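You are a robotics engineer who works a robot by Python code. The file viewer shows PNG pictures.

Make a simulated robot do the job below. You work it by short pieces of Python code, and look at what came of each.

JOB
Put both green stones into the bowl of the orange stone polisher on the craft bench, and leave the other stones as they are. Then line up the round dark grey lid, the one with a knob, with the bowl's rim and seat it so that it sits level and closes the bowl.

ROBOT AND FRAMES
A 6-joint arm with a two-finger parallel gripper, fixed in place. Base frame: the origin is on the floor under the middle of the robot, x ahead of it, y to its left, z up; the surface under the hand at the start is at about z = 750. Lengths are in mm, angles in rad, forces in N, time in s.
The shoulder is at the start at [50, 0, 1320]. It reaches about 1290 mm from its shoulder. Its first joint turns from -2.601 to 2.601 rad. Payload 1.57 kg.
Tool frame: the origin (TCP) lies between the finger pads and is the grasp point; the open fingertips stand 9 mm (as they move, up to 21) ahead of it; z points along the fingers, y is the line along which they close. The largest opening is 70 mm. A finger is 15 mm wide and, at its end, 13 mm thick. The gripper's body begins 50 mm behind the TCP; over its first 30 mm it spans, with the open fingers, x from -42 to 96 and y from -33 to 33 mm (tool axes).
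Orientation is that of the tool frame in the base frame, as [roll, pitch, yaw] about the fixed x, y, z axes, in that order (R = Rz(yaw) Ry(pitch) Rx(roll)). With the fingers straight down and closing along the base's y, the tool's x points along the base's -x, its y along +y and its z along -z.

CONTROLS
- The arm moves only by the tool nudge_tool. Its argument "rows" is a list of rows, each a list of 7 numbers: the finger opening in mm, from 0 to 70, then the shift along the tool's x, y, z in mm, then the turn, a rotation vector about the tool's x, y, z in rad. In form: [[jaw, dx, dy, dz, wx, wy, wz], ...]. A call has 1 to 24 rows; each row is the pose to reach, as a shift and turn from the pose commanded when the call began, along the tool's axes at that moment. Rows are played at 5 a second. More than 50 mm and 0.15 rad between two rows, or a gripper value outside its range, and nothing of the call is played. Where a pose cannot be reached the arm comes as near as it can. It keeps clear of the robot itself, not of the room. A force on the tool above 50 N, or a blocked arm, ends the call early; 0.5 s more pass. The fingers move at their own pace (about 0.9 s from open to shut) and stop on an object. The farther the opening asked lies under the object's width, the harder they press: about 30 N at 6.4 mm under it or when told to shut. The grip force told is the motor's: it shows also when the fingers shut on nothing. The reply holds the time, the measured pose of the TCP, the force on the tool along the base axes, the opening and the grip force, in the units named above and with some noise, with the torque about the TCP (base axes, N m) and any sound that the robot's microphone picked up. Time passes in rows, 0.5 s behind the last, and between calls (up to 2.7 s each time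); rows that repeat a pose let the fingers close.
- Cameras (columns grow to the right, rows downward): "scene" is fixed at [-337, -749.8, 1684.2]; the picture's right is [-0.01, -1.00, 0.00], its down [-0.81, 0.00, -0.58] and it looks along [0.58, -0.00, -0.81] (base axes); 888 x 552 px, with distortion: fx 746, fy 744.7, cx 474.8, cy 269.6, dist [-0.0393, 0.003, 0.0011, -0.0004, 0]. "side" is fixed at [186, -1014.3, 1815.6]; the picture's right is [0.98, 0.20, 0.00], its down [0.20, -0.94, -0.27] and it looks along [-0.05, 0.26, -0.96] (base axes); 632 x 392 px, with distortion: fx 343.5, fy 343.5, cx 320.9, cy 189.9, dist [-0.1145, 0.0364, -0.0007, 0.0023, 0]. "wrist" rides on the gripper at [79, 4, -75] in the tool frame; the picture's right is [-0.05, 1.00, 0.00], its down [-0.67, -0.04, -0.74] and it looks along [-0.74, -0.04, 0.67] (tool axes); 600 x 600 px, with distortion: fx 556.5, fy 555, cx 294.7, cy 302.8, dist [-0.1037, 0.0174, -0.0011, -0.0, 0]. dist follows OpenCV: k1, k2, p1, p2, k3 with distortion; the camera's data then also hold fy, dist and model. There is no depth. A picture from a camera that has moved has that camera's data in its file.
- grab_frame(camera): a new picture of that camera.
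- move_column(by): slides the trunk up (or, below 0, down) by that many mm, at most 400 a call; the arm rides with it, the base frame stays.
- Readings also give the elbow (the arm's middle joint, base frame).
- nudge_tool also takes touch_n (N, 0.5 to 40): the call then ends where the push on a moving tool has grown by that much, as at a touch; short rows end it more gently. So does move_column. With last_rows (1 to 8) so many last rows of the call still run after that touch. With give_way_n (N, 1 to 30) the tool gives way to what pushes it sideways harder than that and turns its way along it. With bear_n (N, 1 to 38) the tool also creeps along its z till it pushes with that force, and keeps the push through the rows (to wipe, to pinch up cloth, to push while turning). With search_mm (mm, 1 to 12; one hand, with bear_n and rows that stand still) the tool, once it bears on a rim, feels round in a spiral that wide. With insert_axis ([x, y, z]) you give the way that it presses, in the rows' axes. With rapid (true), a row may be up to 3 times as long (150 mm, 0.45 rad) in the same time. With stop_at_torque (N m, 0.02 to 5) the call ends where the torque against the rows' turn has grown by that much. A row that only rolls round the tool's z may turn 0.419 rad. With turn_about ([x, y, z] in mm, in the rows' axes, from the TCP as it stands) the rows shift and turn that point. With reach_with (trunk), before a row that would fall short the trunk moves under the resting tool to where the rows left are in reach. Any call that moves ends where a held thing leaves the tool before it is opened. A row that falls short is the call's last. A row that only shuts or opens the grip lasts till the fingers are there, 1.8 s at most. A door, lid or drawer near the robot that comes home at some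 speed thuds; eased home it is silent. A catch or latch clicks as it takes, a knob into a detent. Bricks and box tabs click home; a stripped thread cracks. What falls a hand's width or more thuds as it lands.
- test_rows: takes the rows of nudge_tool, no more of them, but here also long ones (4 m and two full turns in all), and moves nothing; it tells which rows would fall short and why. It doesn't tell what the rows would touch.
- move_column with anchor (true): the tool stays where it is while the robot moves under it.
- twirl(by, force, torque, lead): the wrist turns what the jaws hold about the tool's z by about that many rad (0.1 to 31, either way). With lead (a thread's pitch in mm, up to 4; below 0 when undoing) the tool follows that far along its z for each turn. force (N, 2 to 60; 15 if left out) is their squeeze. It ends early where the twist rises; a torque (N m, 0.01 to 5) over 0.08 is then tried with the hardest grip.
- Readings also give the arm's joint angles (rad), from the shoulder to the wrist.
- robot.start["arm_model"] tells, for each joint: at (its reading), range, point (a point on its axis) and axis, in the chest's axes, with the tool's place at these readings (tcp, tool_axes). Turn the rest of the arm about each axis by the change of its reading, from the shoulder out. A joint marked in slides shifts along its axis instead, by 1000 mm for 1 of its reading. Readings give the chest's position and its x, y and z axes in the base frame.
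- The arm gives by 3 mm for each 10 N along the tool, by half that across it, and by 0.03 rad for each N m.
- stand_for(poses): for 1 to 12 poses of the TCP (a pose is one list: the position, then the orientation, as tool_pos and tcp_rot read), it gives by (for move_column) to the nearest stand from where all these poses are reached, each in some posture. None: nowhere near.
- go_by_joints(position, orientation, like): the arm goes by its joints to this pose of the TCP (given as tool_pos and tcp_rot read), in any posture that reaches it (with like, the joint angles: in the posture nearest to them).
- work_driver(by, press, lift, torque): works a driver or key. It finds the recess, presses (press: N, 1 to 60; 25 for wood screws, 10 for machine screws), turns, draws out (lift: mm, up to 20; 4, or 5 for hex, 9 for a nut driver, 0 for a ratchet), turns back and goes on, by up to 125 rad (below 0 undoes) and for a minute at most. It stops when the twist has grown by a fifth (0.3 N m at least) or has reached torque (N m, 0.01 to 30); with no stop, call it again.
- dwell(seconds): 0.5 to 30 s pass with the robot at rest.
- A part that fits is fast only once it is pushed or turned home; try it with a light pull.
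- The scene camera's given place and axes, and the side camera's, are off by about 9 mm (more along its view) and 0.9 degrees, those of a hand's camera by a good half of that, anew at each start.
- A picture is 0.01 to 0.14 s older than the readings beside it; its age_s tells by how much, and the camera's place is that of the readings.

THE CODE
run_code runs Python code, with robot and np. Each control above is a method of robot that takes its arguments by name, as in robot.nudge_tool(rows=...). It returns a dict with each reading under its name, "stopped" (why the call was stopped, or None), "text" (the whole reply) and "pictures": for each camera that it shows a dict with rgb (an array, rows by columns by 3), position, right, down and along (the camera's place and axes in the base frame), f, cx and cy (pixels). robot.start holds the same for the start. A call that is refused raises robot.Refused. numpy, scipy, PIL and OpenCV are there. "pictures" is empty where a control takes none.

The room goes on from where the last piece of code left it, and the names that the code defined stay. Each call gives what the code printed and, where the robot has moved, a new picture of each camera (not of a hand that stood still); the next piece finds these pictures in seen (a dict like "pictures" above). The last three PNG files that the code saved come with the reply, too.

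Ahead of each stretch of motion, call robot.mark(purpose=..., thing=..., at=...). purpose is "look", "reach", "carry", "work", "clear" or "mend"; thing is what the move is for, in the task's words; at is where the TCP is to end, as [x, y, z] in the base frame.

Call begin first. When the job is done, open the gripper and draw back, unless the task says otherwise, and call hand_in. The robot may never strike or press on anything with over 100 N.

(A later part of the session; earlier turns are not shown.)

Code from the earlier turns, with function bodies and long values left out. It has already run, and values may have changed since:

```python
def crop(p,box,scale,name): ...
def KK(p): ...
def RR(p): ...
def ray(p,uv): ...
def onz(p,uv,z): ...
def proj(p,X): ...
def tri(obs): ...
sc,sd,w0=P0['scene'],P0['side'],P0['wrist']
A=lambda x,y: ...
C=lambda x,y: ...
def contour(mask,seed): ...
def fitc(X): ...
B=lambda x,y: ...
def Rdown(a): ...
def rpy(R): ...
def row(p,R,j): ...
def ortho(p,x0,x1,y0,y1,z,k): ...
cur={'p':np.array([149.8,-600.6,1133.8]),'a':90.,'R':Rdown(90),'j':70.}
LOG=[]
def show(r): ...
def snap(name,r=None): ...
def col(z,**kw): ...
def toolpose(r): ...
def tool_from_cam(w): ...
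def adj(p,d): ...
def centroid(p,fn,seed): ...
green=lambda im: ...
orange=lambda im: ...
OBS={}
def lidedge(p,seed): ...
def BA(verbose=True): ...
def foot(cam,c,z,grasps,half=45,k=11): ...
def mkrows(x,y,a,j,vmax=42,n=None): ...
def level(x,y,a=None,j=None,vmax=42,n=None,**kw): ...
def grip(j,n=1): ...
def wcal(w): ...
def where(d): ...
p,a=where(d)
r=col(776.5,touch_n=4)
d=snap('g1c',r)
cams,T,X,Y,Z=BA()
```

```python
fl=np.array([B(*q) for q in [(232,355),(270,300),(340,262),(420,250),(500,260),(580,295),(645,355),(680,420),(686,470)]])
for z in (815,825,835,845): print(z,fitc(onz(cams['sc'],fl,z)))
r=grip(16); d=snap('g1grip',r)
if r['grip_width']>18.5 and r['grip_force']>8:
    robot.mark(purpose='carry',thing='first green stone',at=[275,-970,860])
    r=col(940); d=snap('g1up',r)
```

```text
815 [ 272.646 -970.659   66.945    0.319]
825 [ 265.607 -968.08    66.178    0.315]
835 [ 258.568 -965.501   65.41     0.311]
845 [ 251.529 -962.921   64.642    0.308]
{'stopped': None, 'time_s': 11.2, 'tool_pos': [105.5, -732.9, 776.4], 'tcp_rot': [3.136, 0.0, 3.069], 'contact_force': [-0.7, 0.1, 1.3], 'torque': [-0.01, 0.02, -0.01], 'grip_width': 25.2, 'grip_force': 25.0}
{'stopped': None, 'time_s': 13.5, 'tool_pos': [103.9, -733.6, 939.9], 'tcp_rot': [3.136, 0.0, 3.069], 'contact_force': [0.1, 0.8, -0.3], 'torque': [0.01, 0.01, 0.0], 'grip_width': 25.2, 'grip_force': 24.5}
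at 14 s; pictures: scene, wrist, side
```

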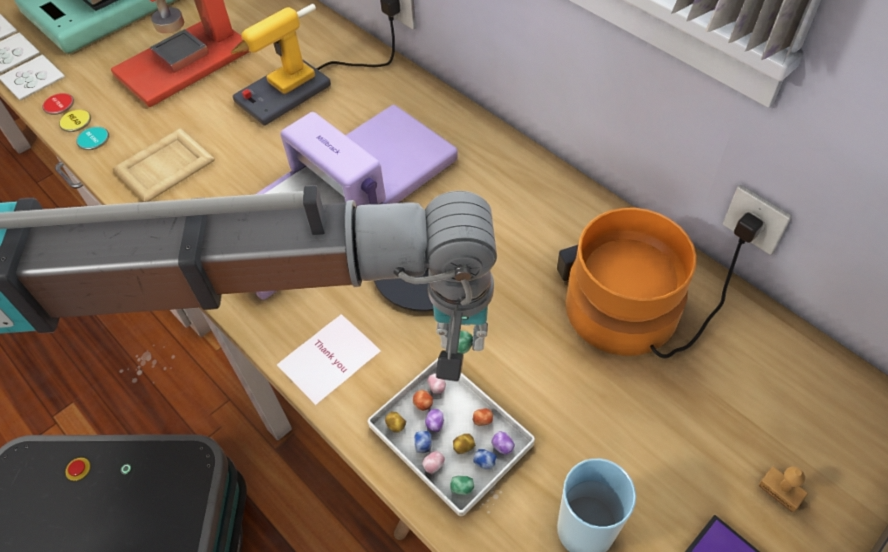

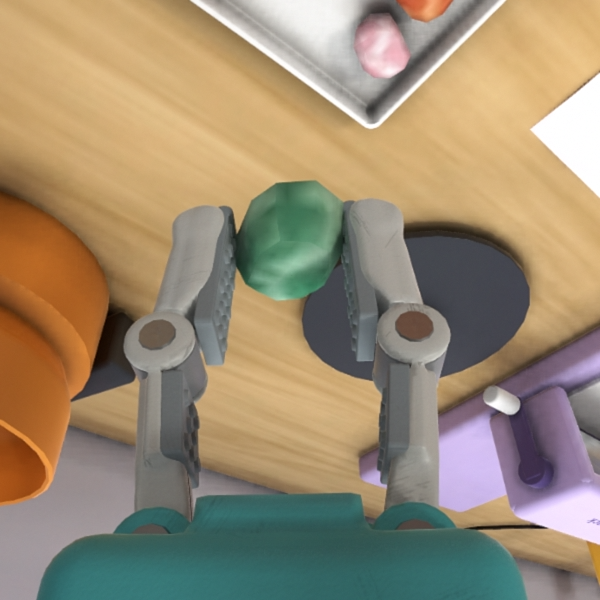

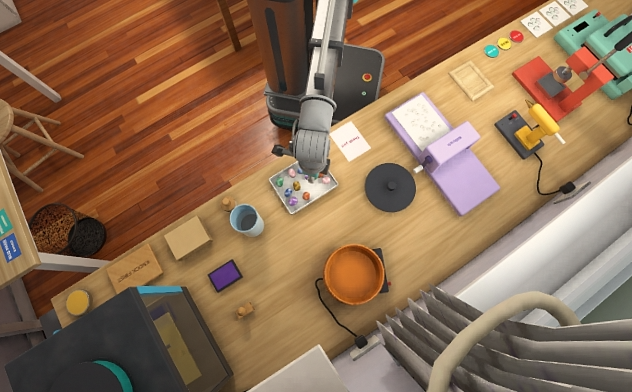

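```python
crop(sc,(560,0,888,280),4,'a.png'); crop(sd,(330,240,500,392),7,'b.png'); crop(LOG[-1]['side'],(265,90,365,200),9,'c.png')
n=np.array([.7071,-.7071,0])
print('bowl',Z['rim'][:3]@n)
print('wall foot',onz(cams['sc'],np.array([(500,117),(600,183),(800,318),(860,358)]),750)@n)
print(tri([(cams['sc'],(765,58)),(cams['sd'],(377,321))]))
```

```text
bowl 870.3603295338044
wall foot [1042.753 1043.    1040.576 1041.19 ]
(array([  293.414, -1055.337,  1184.754]), [array([-1.3, -0.4]), array([-0.5,  0.6])])
at 14 s; pictures: a.png, b.png, c.png
```

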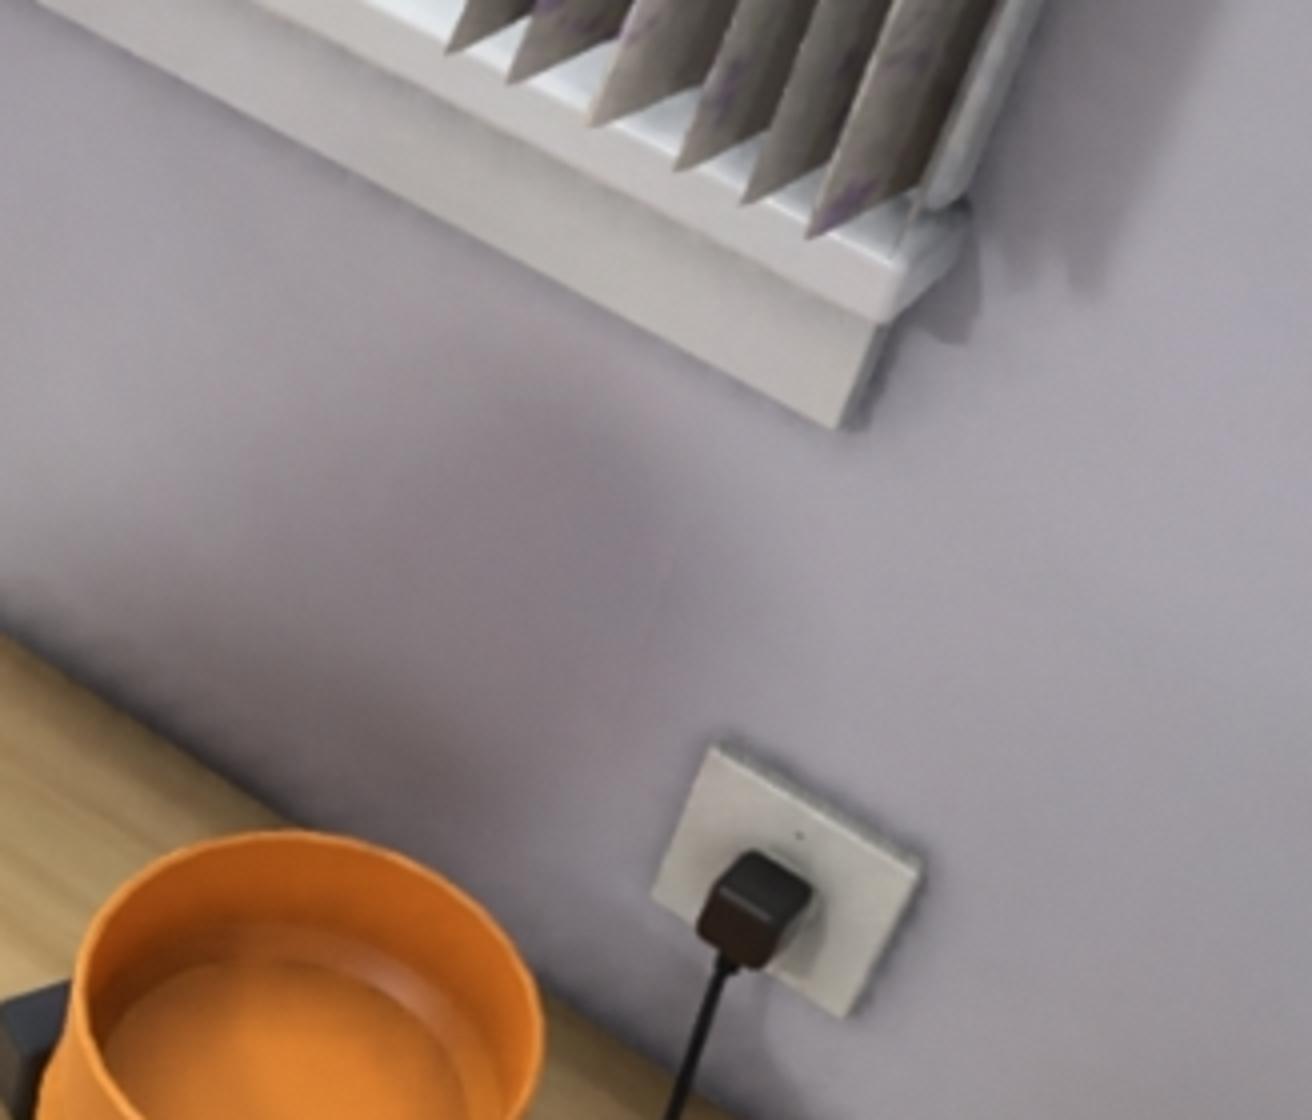

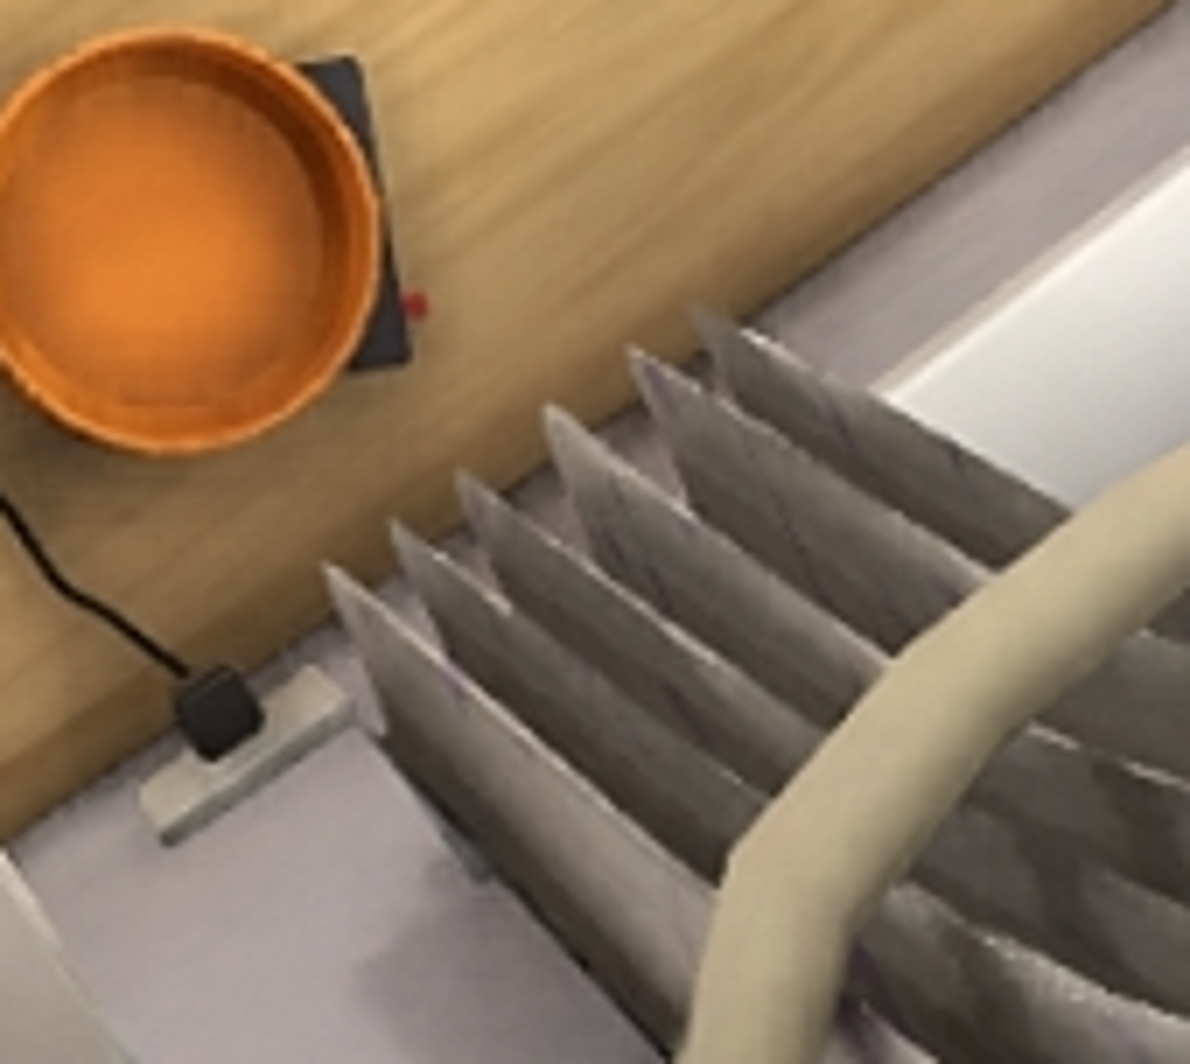

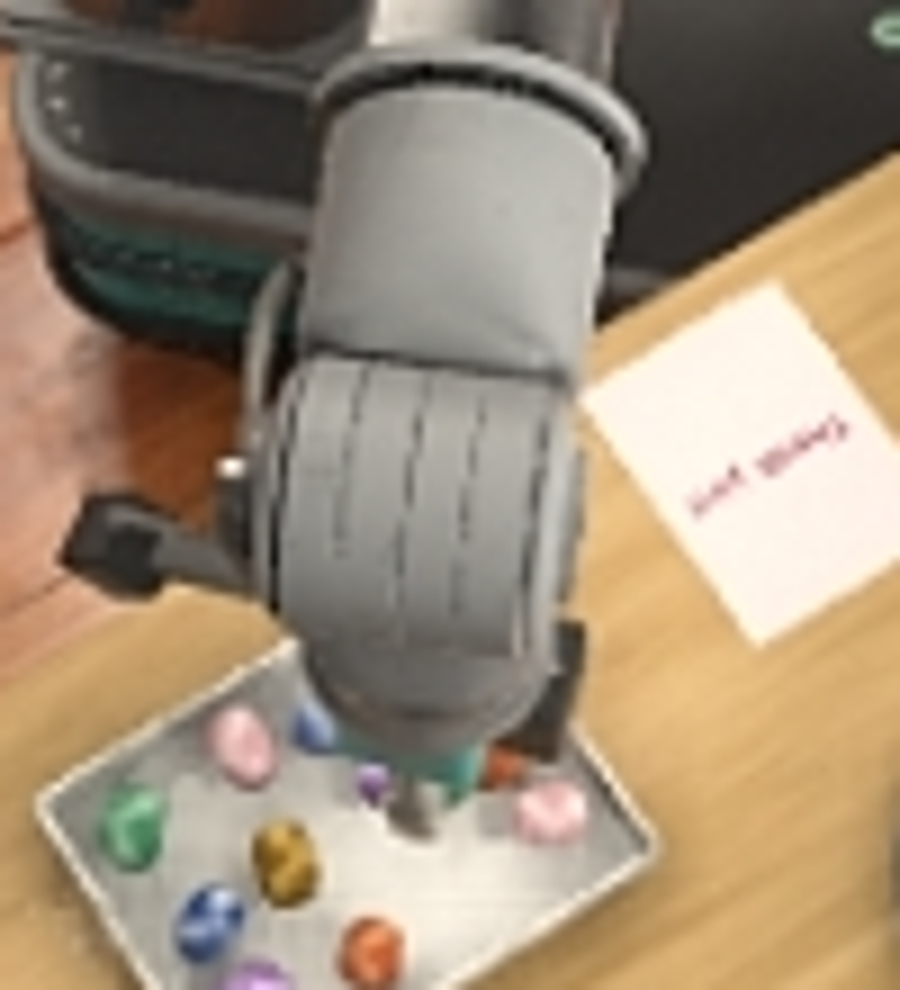

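```python
cur['p'][:2]=[104.3,-733.3]
robot.mark(purpose='carry',thing='first green stone',at=[251,-985,854])
r=level(251,-985,45,vmax=44); d=snap('bowl1',r); where(d)
```

```text
{'stopped': None, 'time_s': 15.6, 'tool_pos': [232.0, -950.9, 939.8], 'tcp_rot': [3.141, -0.002, 2.452], 'contact_force': [0.9, 1.0, 0.8], 'torque': [-0.02, 0.03, 0.01], 'grip_width': 25.2, 'grip_force': 24.8}
  >> out of reach, approached as far as the arm can: row 8 (row 8: the arm can't take that pose from this posture; short by 11.0 mm and 0.035 rad)
Traceback (most recent call last):
  File "code17", line 4, in <module>
    r=level(251,-985,45,vmax=44); d=snap('bowl1',r); where(d)
  File "code12", line 13, in level
    if r['stopped'] or 'out of reach' in r['text']: raise RuntimeError(r['text'])
                                                    ^^^^^^^^^^^^^^^^^^^^^^^^^^^^^
RuntimeError: time_s: 15.6
tool_pos: [232.0, -950.9, 939.8]
tcp_rot: [3.141, -0.002, 2.452]
contact_force: [0.9, 1.0, 0.8]
torque: [-0.02, 0.03, 0.01]
grip_width: 25.2
grip_force: 24.8
joint angles: [1.382, 0.0, 0.257, 0.234, 0.0, -1.574, -0.695]
elbow: [211.0, -854.8, 1125.3]
out of reach, approached as far as the arm can: row 8 (row 8: the arm can't take that pose from this posture; short by 11.0 mm and 0.035 rad)
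joints allow a turn about the tool's z of: [3.665, -2.269]
trunk travel left (down, up): [-621.0, 349.0]
chest position: [-0.3, -0.0, 1126.4]
chest axes: [[1.0, 0.0, 0.0001], [0.0, 1.0, 0.0], [-0.0001, 0.0, 1.0]]
at 16 s; pictures: scene, wrist, side
```

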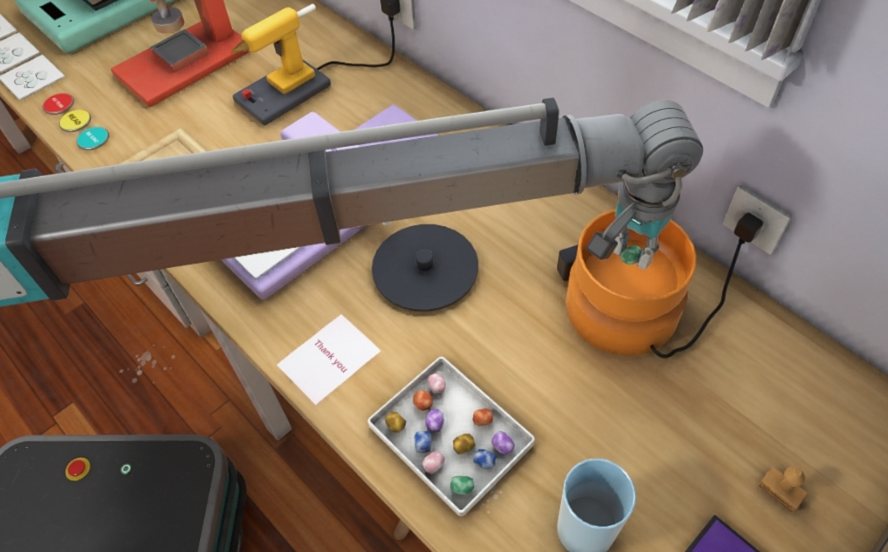

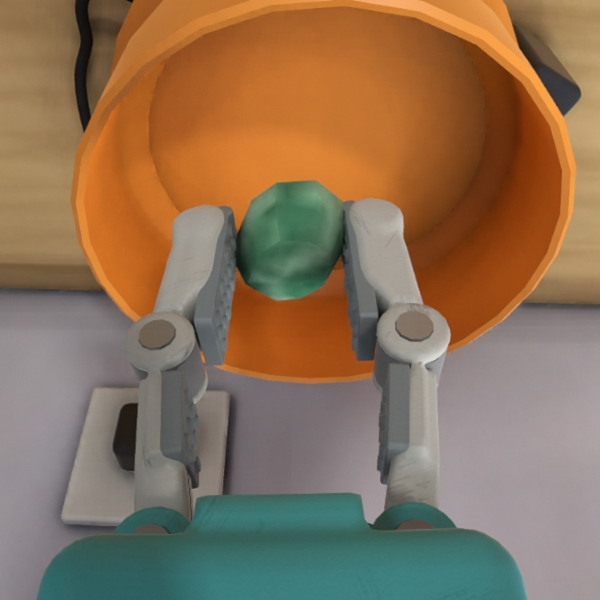

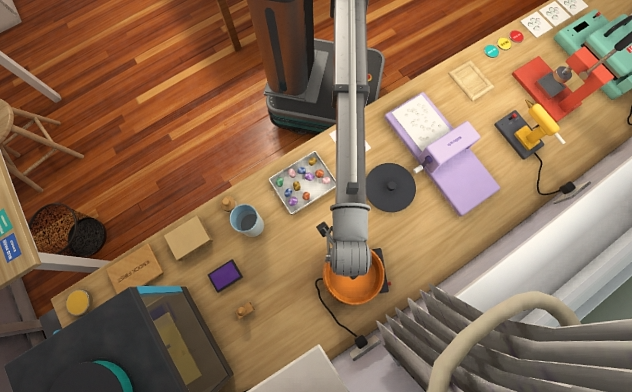

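```python
def sync(d):
    p,a=where(d); cur['p'][:2]=p[:2]; cur.update(a=a,R=Rdown(a))
d=snap('bowl1'); sync(d); print(len(LOG)-1)
robot.mark(purpose='carry',thing='first green stone',at=[232,-951,854])
r=col(853.5,touch_n=3); d=snap('bowl1low',r); where(d)
```

```text
tool [ 231.5 -951.2  938.9] 50.64 [ 0.001  0.003 -1.   ]
7
{'stopped': None, 'time_s': 21.4, 'tool_pos': [232.1, -952.7, 853.8], 'tcp_rot': [3.14, -0.001, 2.454], 'contact_force': [0.7, 0.2, -0.3], 'torque': [-0.02, 0.01, -0.02], 'grip_width': 25.2, 'grip_force': 23.9}
tool [ 231.9 -951.4  854.6] 50.74 [ 0.001  0.005 -1.   ]
at 21 s; pictures: scene, wrist, side
```

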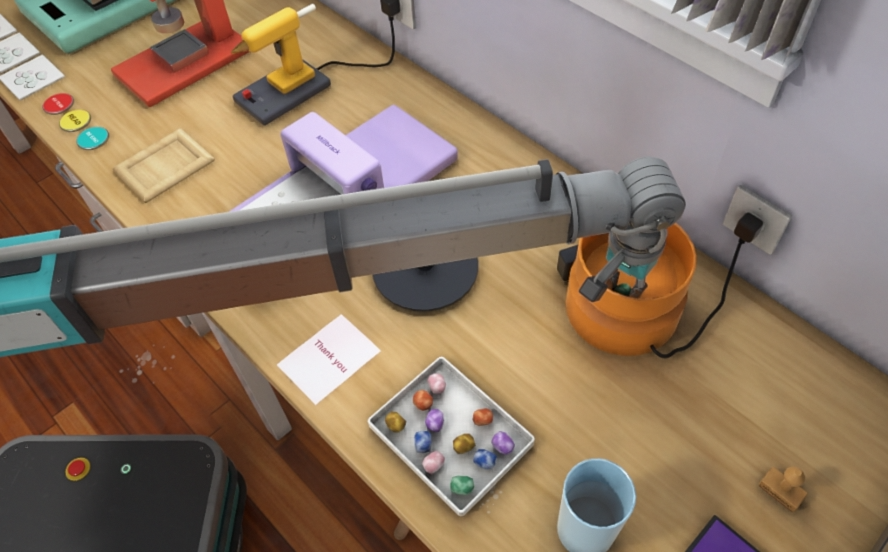

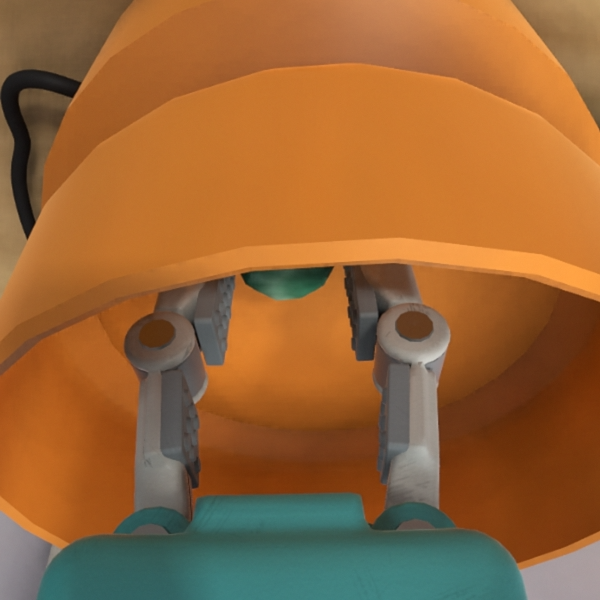

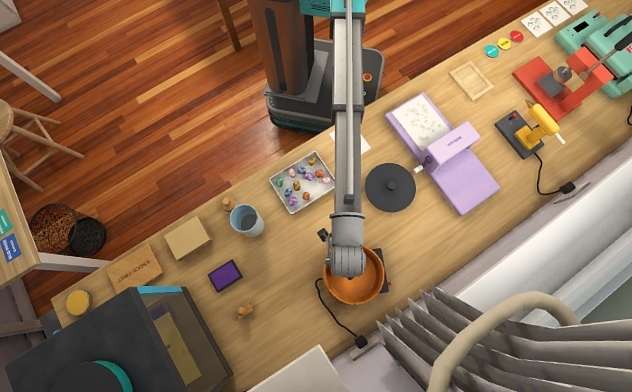

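```python
w7=wcal(LOG[7]['wrist'])
f7=np.array([(149,125),(155,85),(160,180),(486,110),(478,170),(440,225),(470,55)],float)
r7=np.array([(75,205),(83,145),(100,280),(572,170),(566,222),(540,280),(490,322),(320,380),(250,374),(300,2),(200,22),(420,16),(500,53)],float)
print('rim',fitc(onz(w7,r7,885.5)))
best=[]
for z in np.arange(816,836,2.):
    c=fitc(onz(w7,f7,z)); print(z,c); best.append((np.linalg.norm(c[:2]-fitc(onz(w7,r7,885.5))[:2]),z))
zf=min(best)[1]; print(zf)
if zf>=824:
    robot.mark(purpose='clear',thing='first green stone',at=[232,-951,930])
    r=grip(32); r=col(930); d=snap('bowl1up',r); where(d)
```

```text
rim [ 264.353 -967.434   75.72     0.937]
816.0 [ 273.271 -973.793   69.816    0.28 ]
818.0 [ 272.242 -972.996   69.119    0.277]
820.0 [ 271.214 -972.198   68.422    0.274]
822.0 [ 270.185 -971.401   67.725    0.271]
824.0 [ 269.156 -970.603   67.028    0.269]
826.0 [ 268.128 -969.806   66.332    0.266]
828.0 [ 267.099 -969.008   65.635    0.263]
830.0 [ 266.071 -968.211   64.938    0.26 ]
832.0 [ 265.042 -967.414   64.241    0.257]
834.0 [ 264.013 -966.616   63.544    0.255]
832.0
{'stopped': None, 'time_s': 22.1, 'tool_pos': [232.0, -952.2, 853.8], 'tcp_rot': [3.138, -0.001, 2.454], 'contact_force': [0.4, 0.7, 0.0], 'torque': [0.0, 0.0, -0.01], 'grip_width': 31.7, 'grip_force': 0.1}
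{'stopped': None, 'time_s': 23.5, 'tool_pos': [231.1, -951.5, 930.6], 'tcp_rot': [3.14, -0.001, 2.454], 'contact_force': [0.5, 0.5, -0.2], 'torque': [-0.01, -0.02, 0.02], 'grip_width': 31.7, 'grip_force': 0.0}
tool [ 231.5 -952.1  930.4] 50.73 [ 0.001  0.003 -1.   ]
at 24 s; pictures: scene, wrist, side
```

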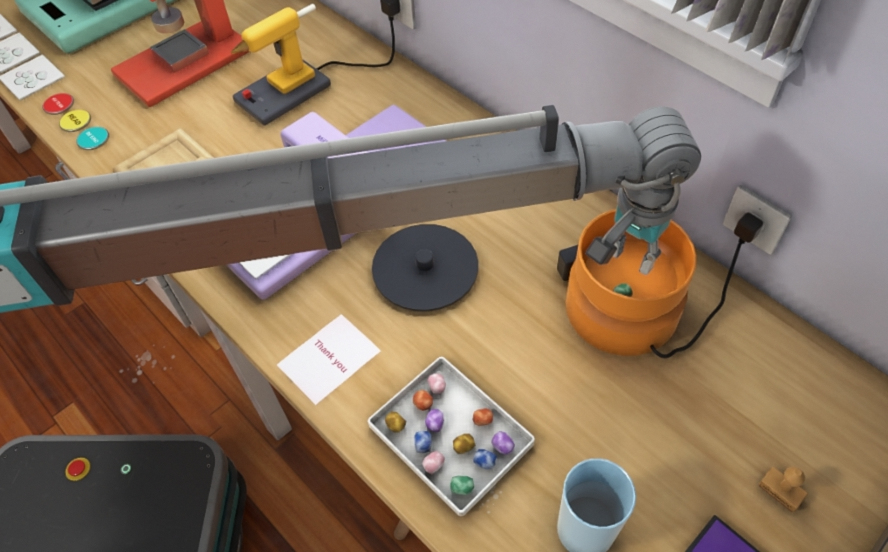

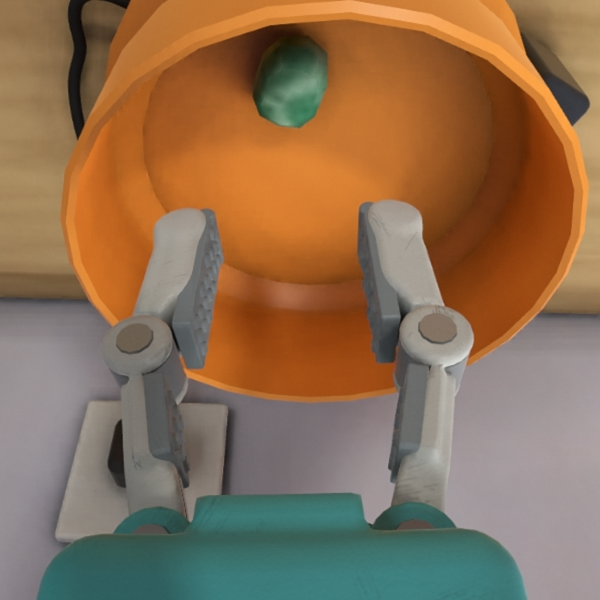

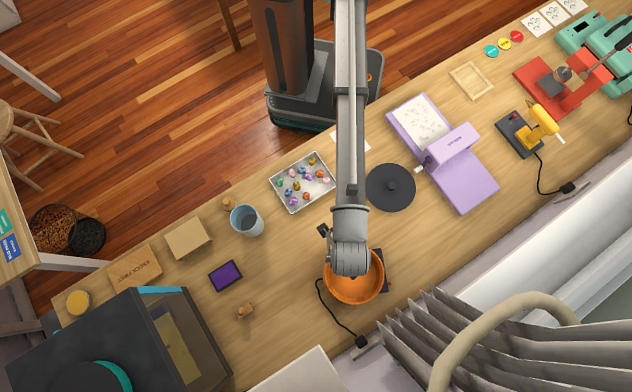

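```python
cur['p'][:2]=[231.7,-951.7]; cur.update(a=50.7,R=Rdown(50.7))
robot.mark(purpose='reach',thing='second green stone',at=[-10.5,-729,777])
r=level(-10.5,-729,0,32,vmax=28); d=snap('over_g2',r); where(d)
r=col(815); d=snap('low_g2',r); p,a=where(d)
foot(wcal(d['wrist']),X['g2'],764,[(p[0],p[1],a,r['grip_width'])]).save('a.png')
```

```text
{'stopped': None, 'time_s': 26.4, 'tool_pos': [70.9, -802.8, 931.0], 'tcp_rot': [3.139, -0.003, 1.871], 'contact_force': [-0.3, -0.7, 0.3], 'torque': [-0.01, -0.02, 0.03], 'grip_width': 31.7, 'grip_force': 0.1}
  >> out of reach, approached as far as the arm can: row 12 (row 12: the arm can't take that pose from this posture; short by 24.0 mm and 0.07 rad)
Traceback (most recent call last):
  File "code20", line 4, in <module>
    r=level(-10.5,-729,0,32,vmax=28); d=snap('over_g2',r); where(d)
  File "code12", line 13, in level
    if r['stopped'] or 'out of reach' in r['text']: raise RuntimeError(r['text'])
                                                    ^^^^^^^^^^^^^^^^^^^^^^^^^^^^^
RuntimeError: time_s: 26.4
tool_pos: [70.9, -802.8, 931.0]
tcp_rot: [3.139, -0.003, 1.871]
contact_force: [-0.3, -0.7, 0.3]
torque: [-0.01, -0.02, 0.03]
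grip_width: 31.7
grip_force: 0.1
joint angles: [1.545, 0.0, 0.173, 0.15, 0.002, -1.574, -0.274]
elbow: [68.4, -706.4, 1116.8]
out of reach, approached as far as the arm can: row 12 (row 12: the arm can't take that pose from this posture; short by 24.0 mm and 0.07 rad)
joints allow a turn about the tool's z of: [3.142, -2.618]
trunk travel left (down, up): [-611.0, 359.0]
chest position: [0.1, 0.1, 1116.4]
chest axes: [[1.0, 0.0, 0.0001], [0.0, 1.0, 0.0], [-0.0001, 0.0, 1.0]]
at 26 s; pictures: scene, wrist, side
```

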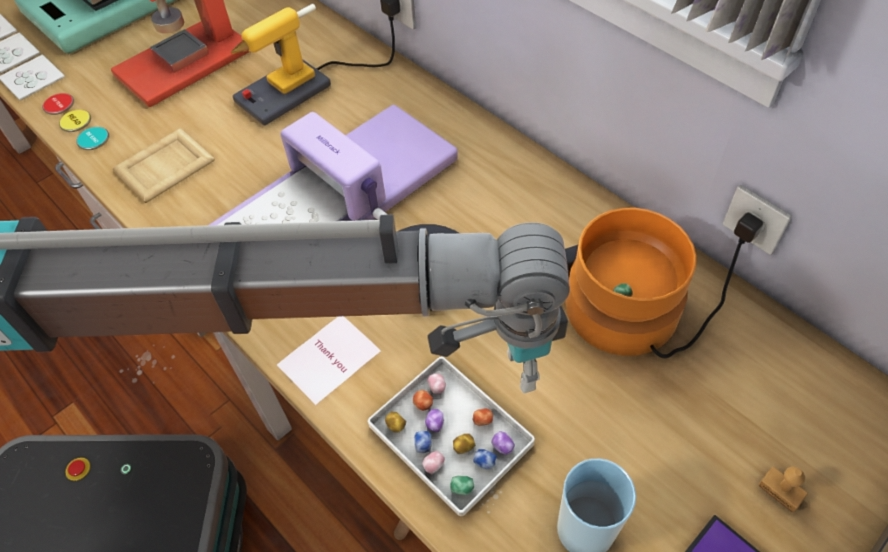

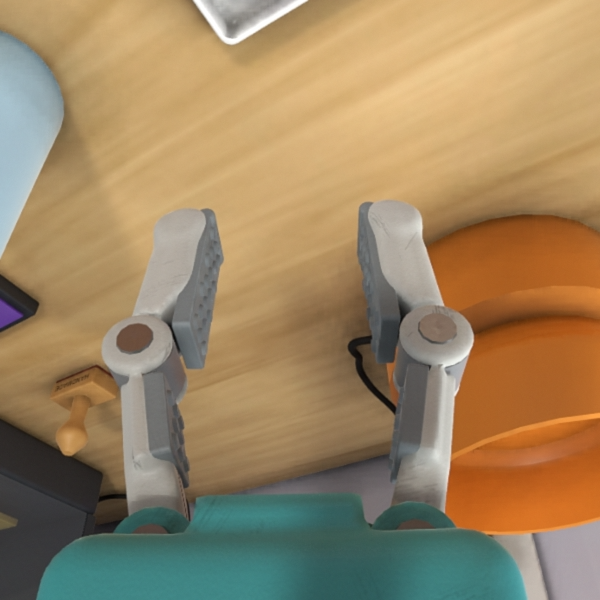

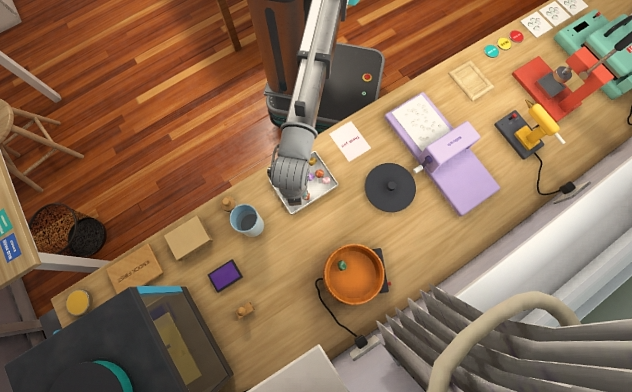

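```python
d=snap('mid_g2'); sync(d)
def byj(x,y,a):
    q1=np.arctan2(-y,x-50); rr=np.hypot(x-50,y); e=(rr-608.8)/2
    like=[q1,0,.0773+e,.0517+e,0,-np.pi/2,-(np.radians(a)+q1-np.pi/2)]
    for dz in (0,.7,-.7,1.4,-1.4,2.1,-2.1):
        try:
            r=robot.go_by_joints(position=[float(x),float(y),float(cur['p'][2]+dz)],orientation=[float(v) for v in rpy(Rdown(a))],like=[float(v) for v in like])
        except robot.Refused as ex: print('refused',dz,ex); continue
        cur.update(p=np.array([x,y,cur['p'][2]]),a=a,R=Rdown(a)); show(r); print(r['joint angles'],np.round(like,3))
        if r['stopped']: raise RuntimeError(r['text'])
        return r
    raise RuntimeError('refused')
r=byj(-10.5,-729,0); d=snap('over_g2',r); p,a=where(d)
if np.hypot(p[0]+10.5,p[1]+729)<8 and abs(a)<3 and abs(p[2]-930)<4:
    r=col(815); d=snap('low_g2',r); p,a=where(d)
    foot(wcal(d['wrist']),X['g2'],764,[(p[0],p[1],a,r['grip_width'])]).save('a.png')
```

```text
tool [  71.7 -801.9  930.3] 17.27 [-0.001  0.002 -1.   ]
refused 0 61.43037585856339 is not a number from -17.4533 to 17.4533
refused 0.7 61.43037585856339 is not a number from -17.4533 to 17.4533
refused -0.7 61.43037585856339 is not a number from -17.4533 to 17.4533
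refused 1.4 61.43037585856339 is not a number from -17.4533 to 17.4533
refused -1.4 61.43037585856339 is not a number from -17.4533 to 17.4533
refused 2.1 61.43037585856339 is not a number from -17.4533 to 17.4533
refused -2.1 61.43037585856339 is not a number from -17.4533 to 17.4533
Traceback (most recent call last):
  File "code21", line 14, in <module>
    r=byj(-10.5,-729,0); d=snap('over_g2',r); p,a=where(d)
  File "code21", line 13, in byj
    raise RuntimeError('refused')
RuntimeError: refused
at 26 s; pictures: none, as the robot has not moved
```

```python
def byj(x,y,a):
    q1=np.arctan2(-y,x-50); rr=np.hypot(x-50,y); e=(rr-608.8)/2000
    like=[q1,0,.0773+e,.0517+e,0,-np.pi/2,-(np.radians(a)+q1-np.pi/2)]
    for dz in (0,.7,-.7,1.4,-1.4,2.1,-2.1):
        try:
            r=robot.go_by_joints(position=[float(x),float(y),float(cur['p'][2]+dz)],orientation=[float(v) for v in rpy(Rdown(a))],like=[float(v) for v in like])
        except robot.Refused as ex: print('refused',dz,ex); continue
        cur.update(p=np.array([x,y,cur['p'][2]]),a=a,R=Rdown(a)); show(r); print(r['joint angles'],np.round(like,3))
        if r['stopped']: raise RuntimeError(r['text'])
        return r
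    raise RuntimeError('refused')
r=byj(-10.5,-729,0); d=snap('over_g2',r); p,a=where(d)
if np.hypot(p[0]+10.5,p[1]+729)<8 and abs(a)<3 and abs(p[2]-930)<4:
    r=col(815); d=snap('low_g2',r); p,a=where(d)
    foot(wcal(d['wrist']),X['g2'],764,[(p[0],p[1],a,r['grip_width'])]).save('a.png')
```

```text
{'stopped': None, 'time_s': 27.6, 'tool_pos': [-10.8, -729.2, 930.3], 'tcp_rot': [3.138, 0.001, 1.572], 'contact_force': [0.3, -0.6, -0.6], 'torque': [-0.01, 0.02, 0.0], 'grip_width': 31.7, 'grip_force': 0.1}
[1.655, 0.0, 0.136, 0.115, 0.005, -1.569, -0.086] [ 1.654  0.     0.139  0.113  0.    -1.571 -0.083]
tool [ -10.  -729.6  929.9] 0.25 [ 0.006 -0.003 -1.   ]
{'stopped': None, 'time_s': 29.2, 'tool_pos': [-10.8, -729.3, 814.7], 'tcp_rot': [3.139, 0.002, 1.574], 'contact_force': [-0.4, 0.1, -0.3], 'torque': [0.0, -0.02, 0.01], 'grip_width': 31.7, 'grip_force': 0.2}
tool [ -10.9 -729.   813.3] 0.31 [ 0.004 -0.003 -1.   ]
at 29 s; pictures: scene, wrist, side, a.png
```

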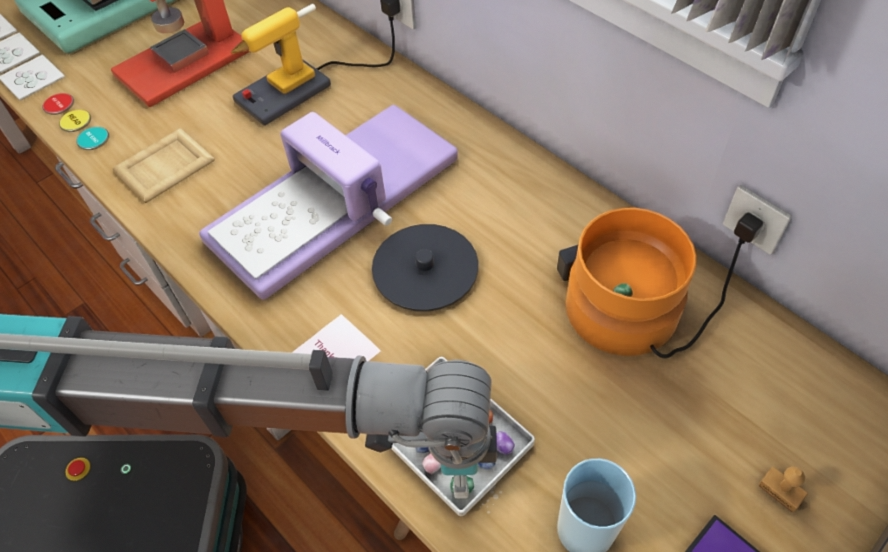

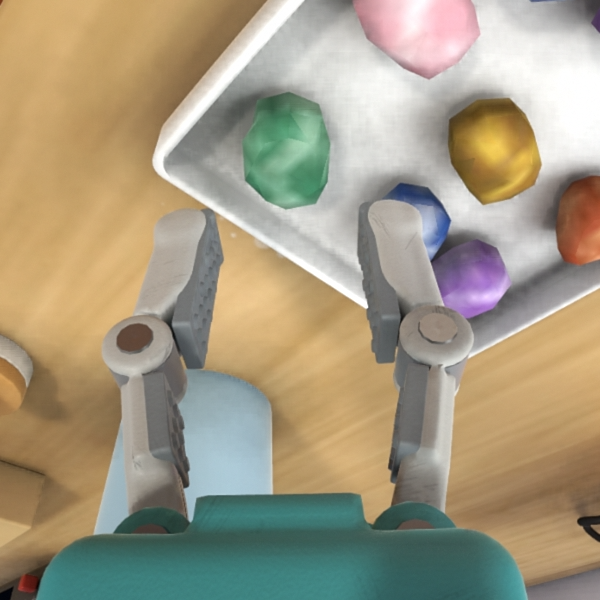

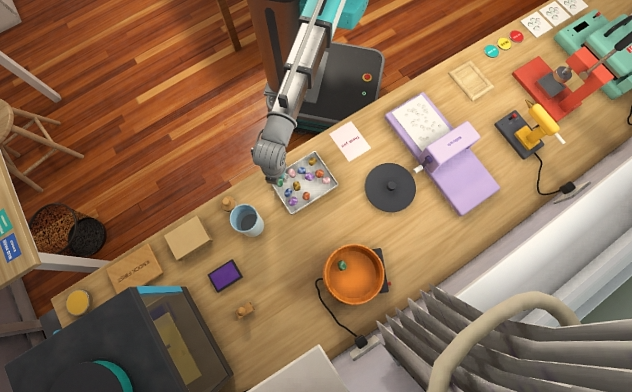

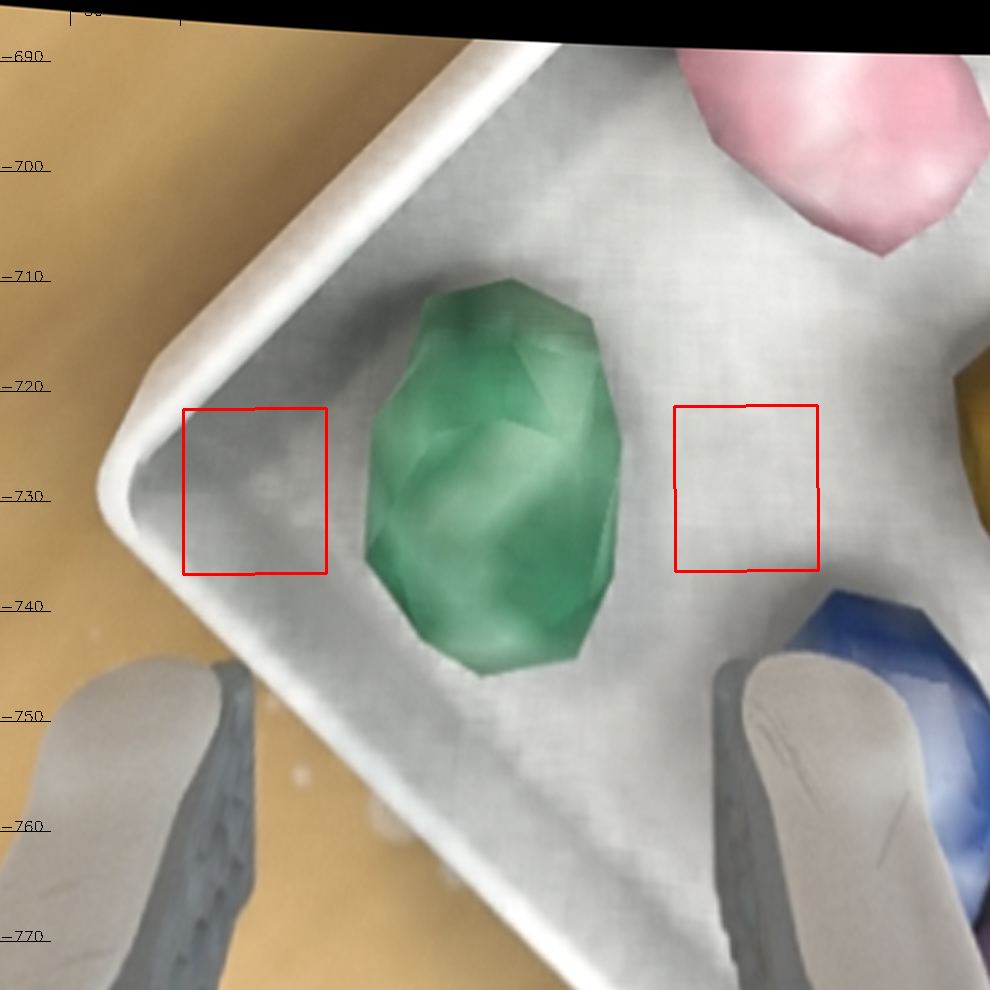

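```python
r=level(-10.0,-729.5,0,28.8,n=1)
r=col(776.5,touch_n=4); d=snap('g2c',r); where(d)
```

```text
{'stopped': None, 'time_s': 30.1, 'tool_pos': [-10.8, -729.6, 815.5], 'tcp_rot': [3.139, 0.002, 1.574], 'contact_force': [0.6, 0.3, -0.1], 'torque': [0.0, 0.0, 0.01], 'grip_width': 28.8, 'grip_force': 0.1}
{'stopped': None, 'time_s': 33.0, 'tool_pos': [-8.2, -729.6, 776.1], 'tcp_rot': [3.139, 0.002, 1.574], 'contact_force': [-1.1, 0.1, -0.2], 'torque': [-0.03, 0.0, 0.0], 'grip_width': 28.8, 'grip_force': 0.0}
tool [  -9.9 -729.8  776.5] 0.28 [ 0.005 -0.003 -1.   ]
at 33 s; pictures: scene, wrist, side
```

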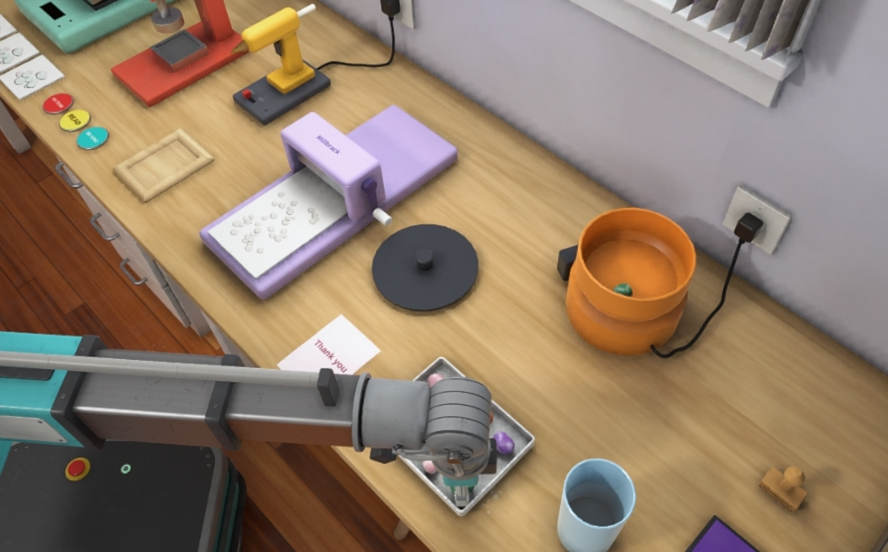

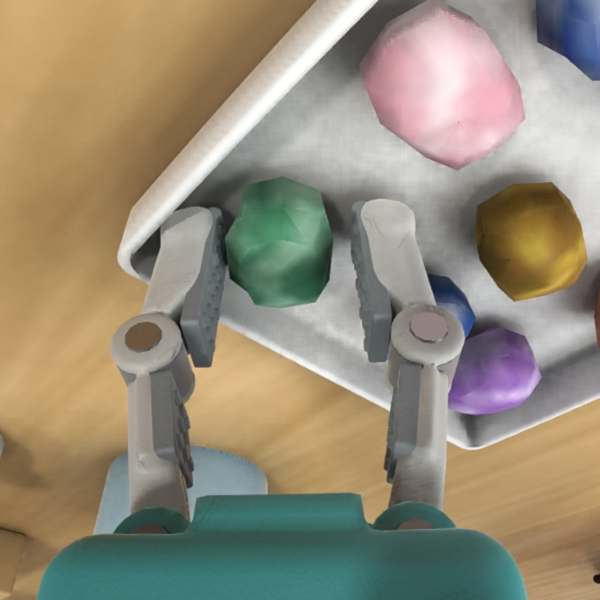

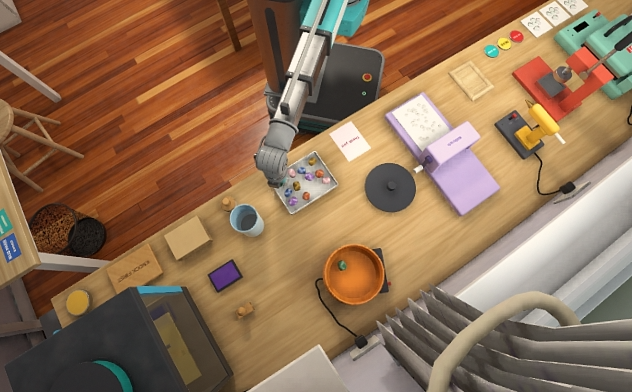

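```python
r=grip(14); d=snap('g2grip',r)
if r['grip_width']>18.5 and r['grip_force']>8:
    robot.mark(purpose='carry',thing='second green stone',at=[272,-970,853])
    r=col(938); d=snap('g2up',r)
```

```text
{'stopped': None, 'time_s': 34.2, 'tool_pos': [-8.2, -729.6, 776.3], 'tcp_rot': [-3.138, 0.001, 1.573], 'contact_force': [-0.3, -0.3, 1.7], 'torque': [0.03, -0.02, -0.02], 'grip_width': 21.9, 'grip_force': 29.1}
{'stopped': None, 'time_s': 36.4, 'tool_pos': [-9.5, -730.2, 938.5], 'tcp_rot': [-3.138, 0.001, 1.573], 'contact_force': [-0.7, 0.2, 0.2], 'torque': [-0.05, 0.01, -0.01], 'grip_width': 21.9, 'grip_force': 29.6}
at 36 s; pictures: scene, wrist, side
```

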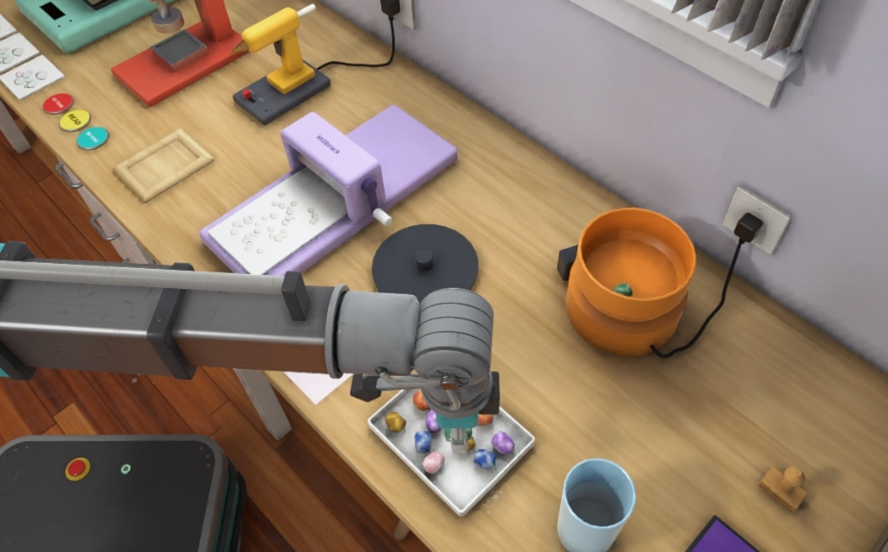

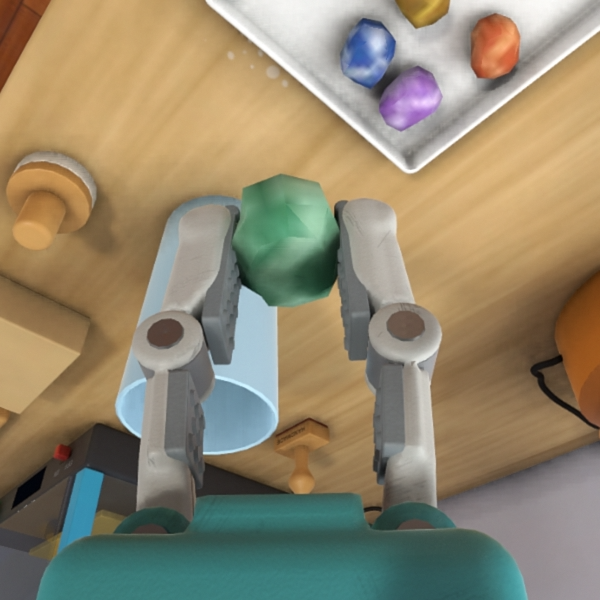

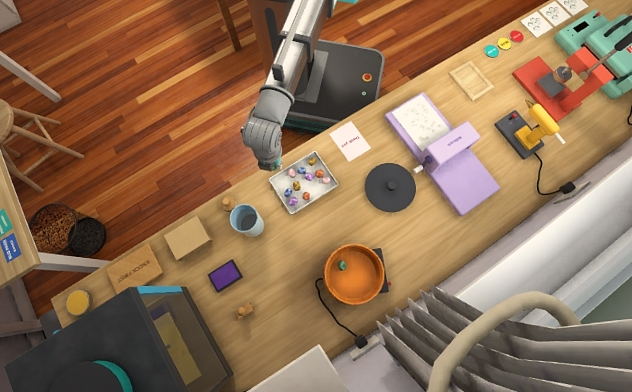

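```python
r=byj(272,-968,25); d=snap('bowl2',r); p,a=where(d)
if np.hypot(p[0]-272,p[1]+968)<6 and r['grip_width']>18.5:
    r=col(853.5,touch_n=3); d=snap('bowl2low',r); where(d)
```

```text
{'stopped': None, 'time_s': 38.5, 'tool_pos': [272.7, -968.2, 938.6], 'tcp_rot': [-3.138, -0.003, 2.007], 'contact_force': [0.2, -1.2, -0.3], 'torque': [-0.02, -0.02, -0.02], 'grip_width': 21.9, 'grip_force': 29.0}
[1.344, 0.0, 0.265, 0.248, -0.002, -1.573, -0.211] [ 1.345  0.     0.269  0.244  0.    -1.571 -0.211]
tool [ 272.4 -968.2  938. ] 25.1 [-0.001 -0.001 -1.   ]
{'stopped': None, 'time_s': 44.2, 'tool_pos': [271.1, -967.7, 852.9], 'tcp_rot': [-3.138, -0.003, 2.007], 'contact_force': [-0.2, 0.9, 0.4], 'torque': [0.01, -0.03, -0.02], 'grip_width': 21.9, 'grip_force': 29.4}
tool [ 271.1 -968.9  854.4] 24.97 [-0.003  0.    -1.   ]
at 44 s; pictures: scene, wrist, side
```

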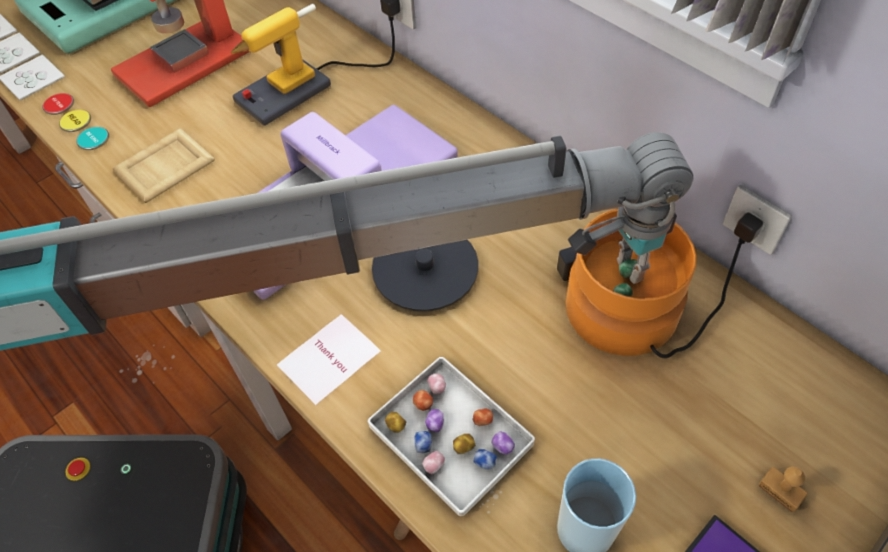

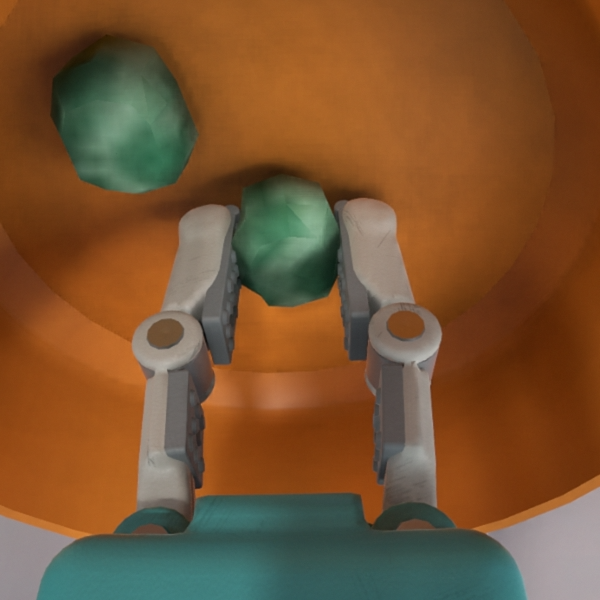

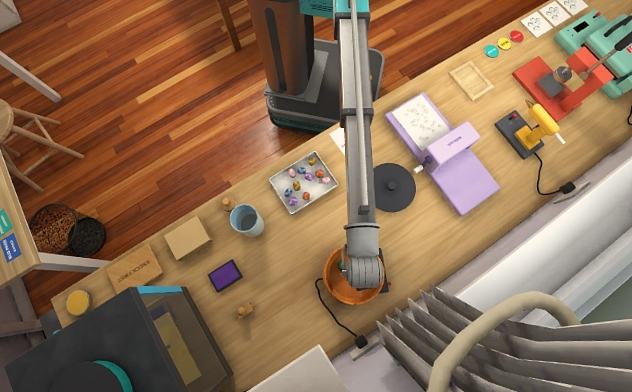

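```python
robot.mark(purpose='clear',thing='second green stone',at=[272,-968,930])
r=grip(38); r=col(930); d=snap('bowl2up',r); where(d)
for i,L in enumerate(LOG): print(i,L['name'])
```

```text
{'stopped': None, 'time_s': 45.0, 'tool_pos': [271.1, -967.7, 853.0], 'tcp_rot': [-3.138, -0.003, 2.007], 'contact_force': [1.0, -0.7, -0.7], 'torque': [0.0, 0.0, -0.01], 'grip_width': 37.8, 'grip_force': 0.1}
{'stopped': None, 'time_s': 46.5, 'tool_pos': [271.8, -968.0, 929.5], 'tcp_rot': [-3.138, -0.003, 2.007], 'contact_force': [0.3, 0.9, 0.5], 'torque': [-0.02, -0.01, -0.03], 'grip_width': 37.8, 'grip_force': 0.1}
tool [ 272.8 -968.6  929.4] 25.08 [-0.003  0.    -1.   ]
0 start
1 over_g1
2 low_g1
3 g1b
4 g1c
5 g1grip
6 g1up
7 bowl1
8 bowl1low
9 bowl1up
10 mid_g2
11 over_g2
12 low_g2
13 g2c
14 g2grip
15 g2up
16 bowl2
17 bowl2low
18 bowl2up
at 46 s; pictures: scene, wrist, side
```

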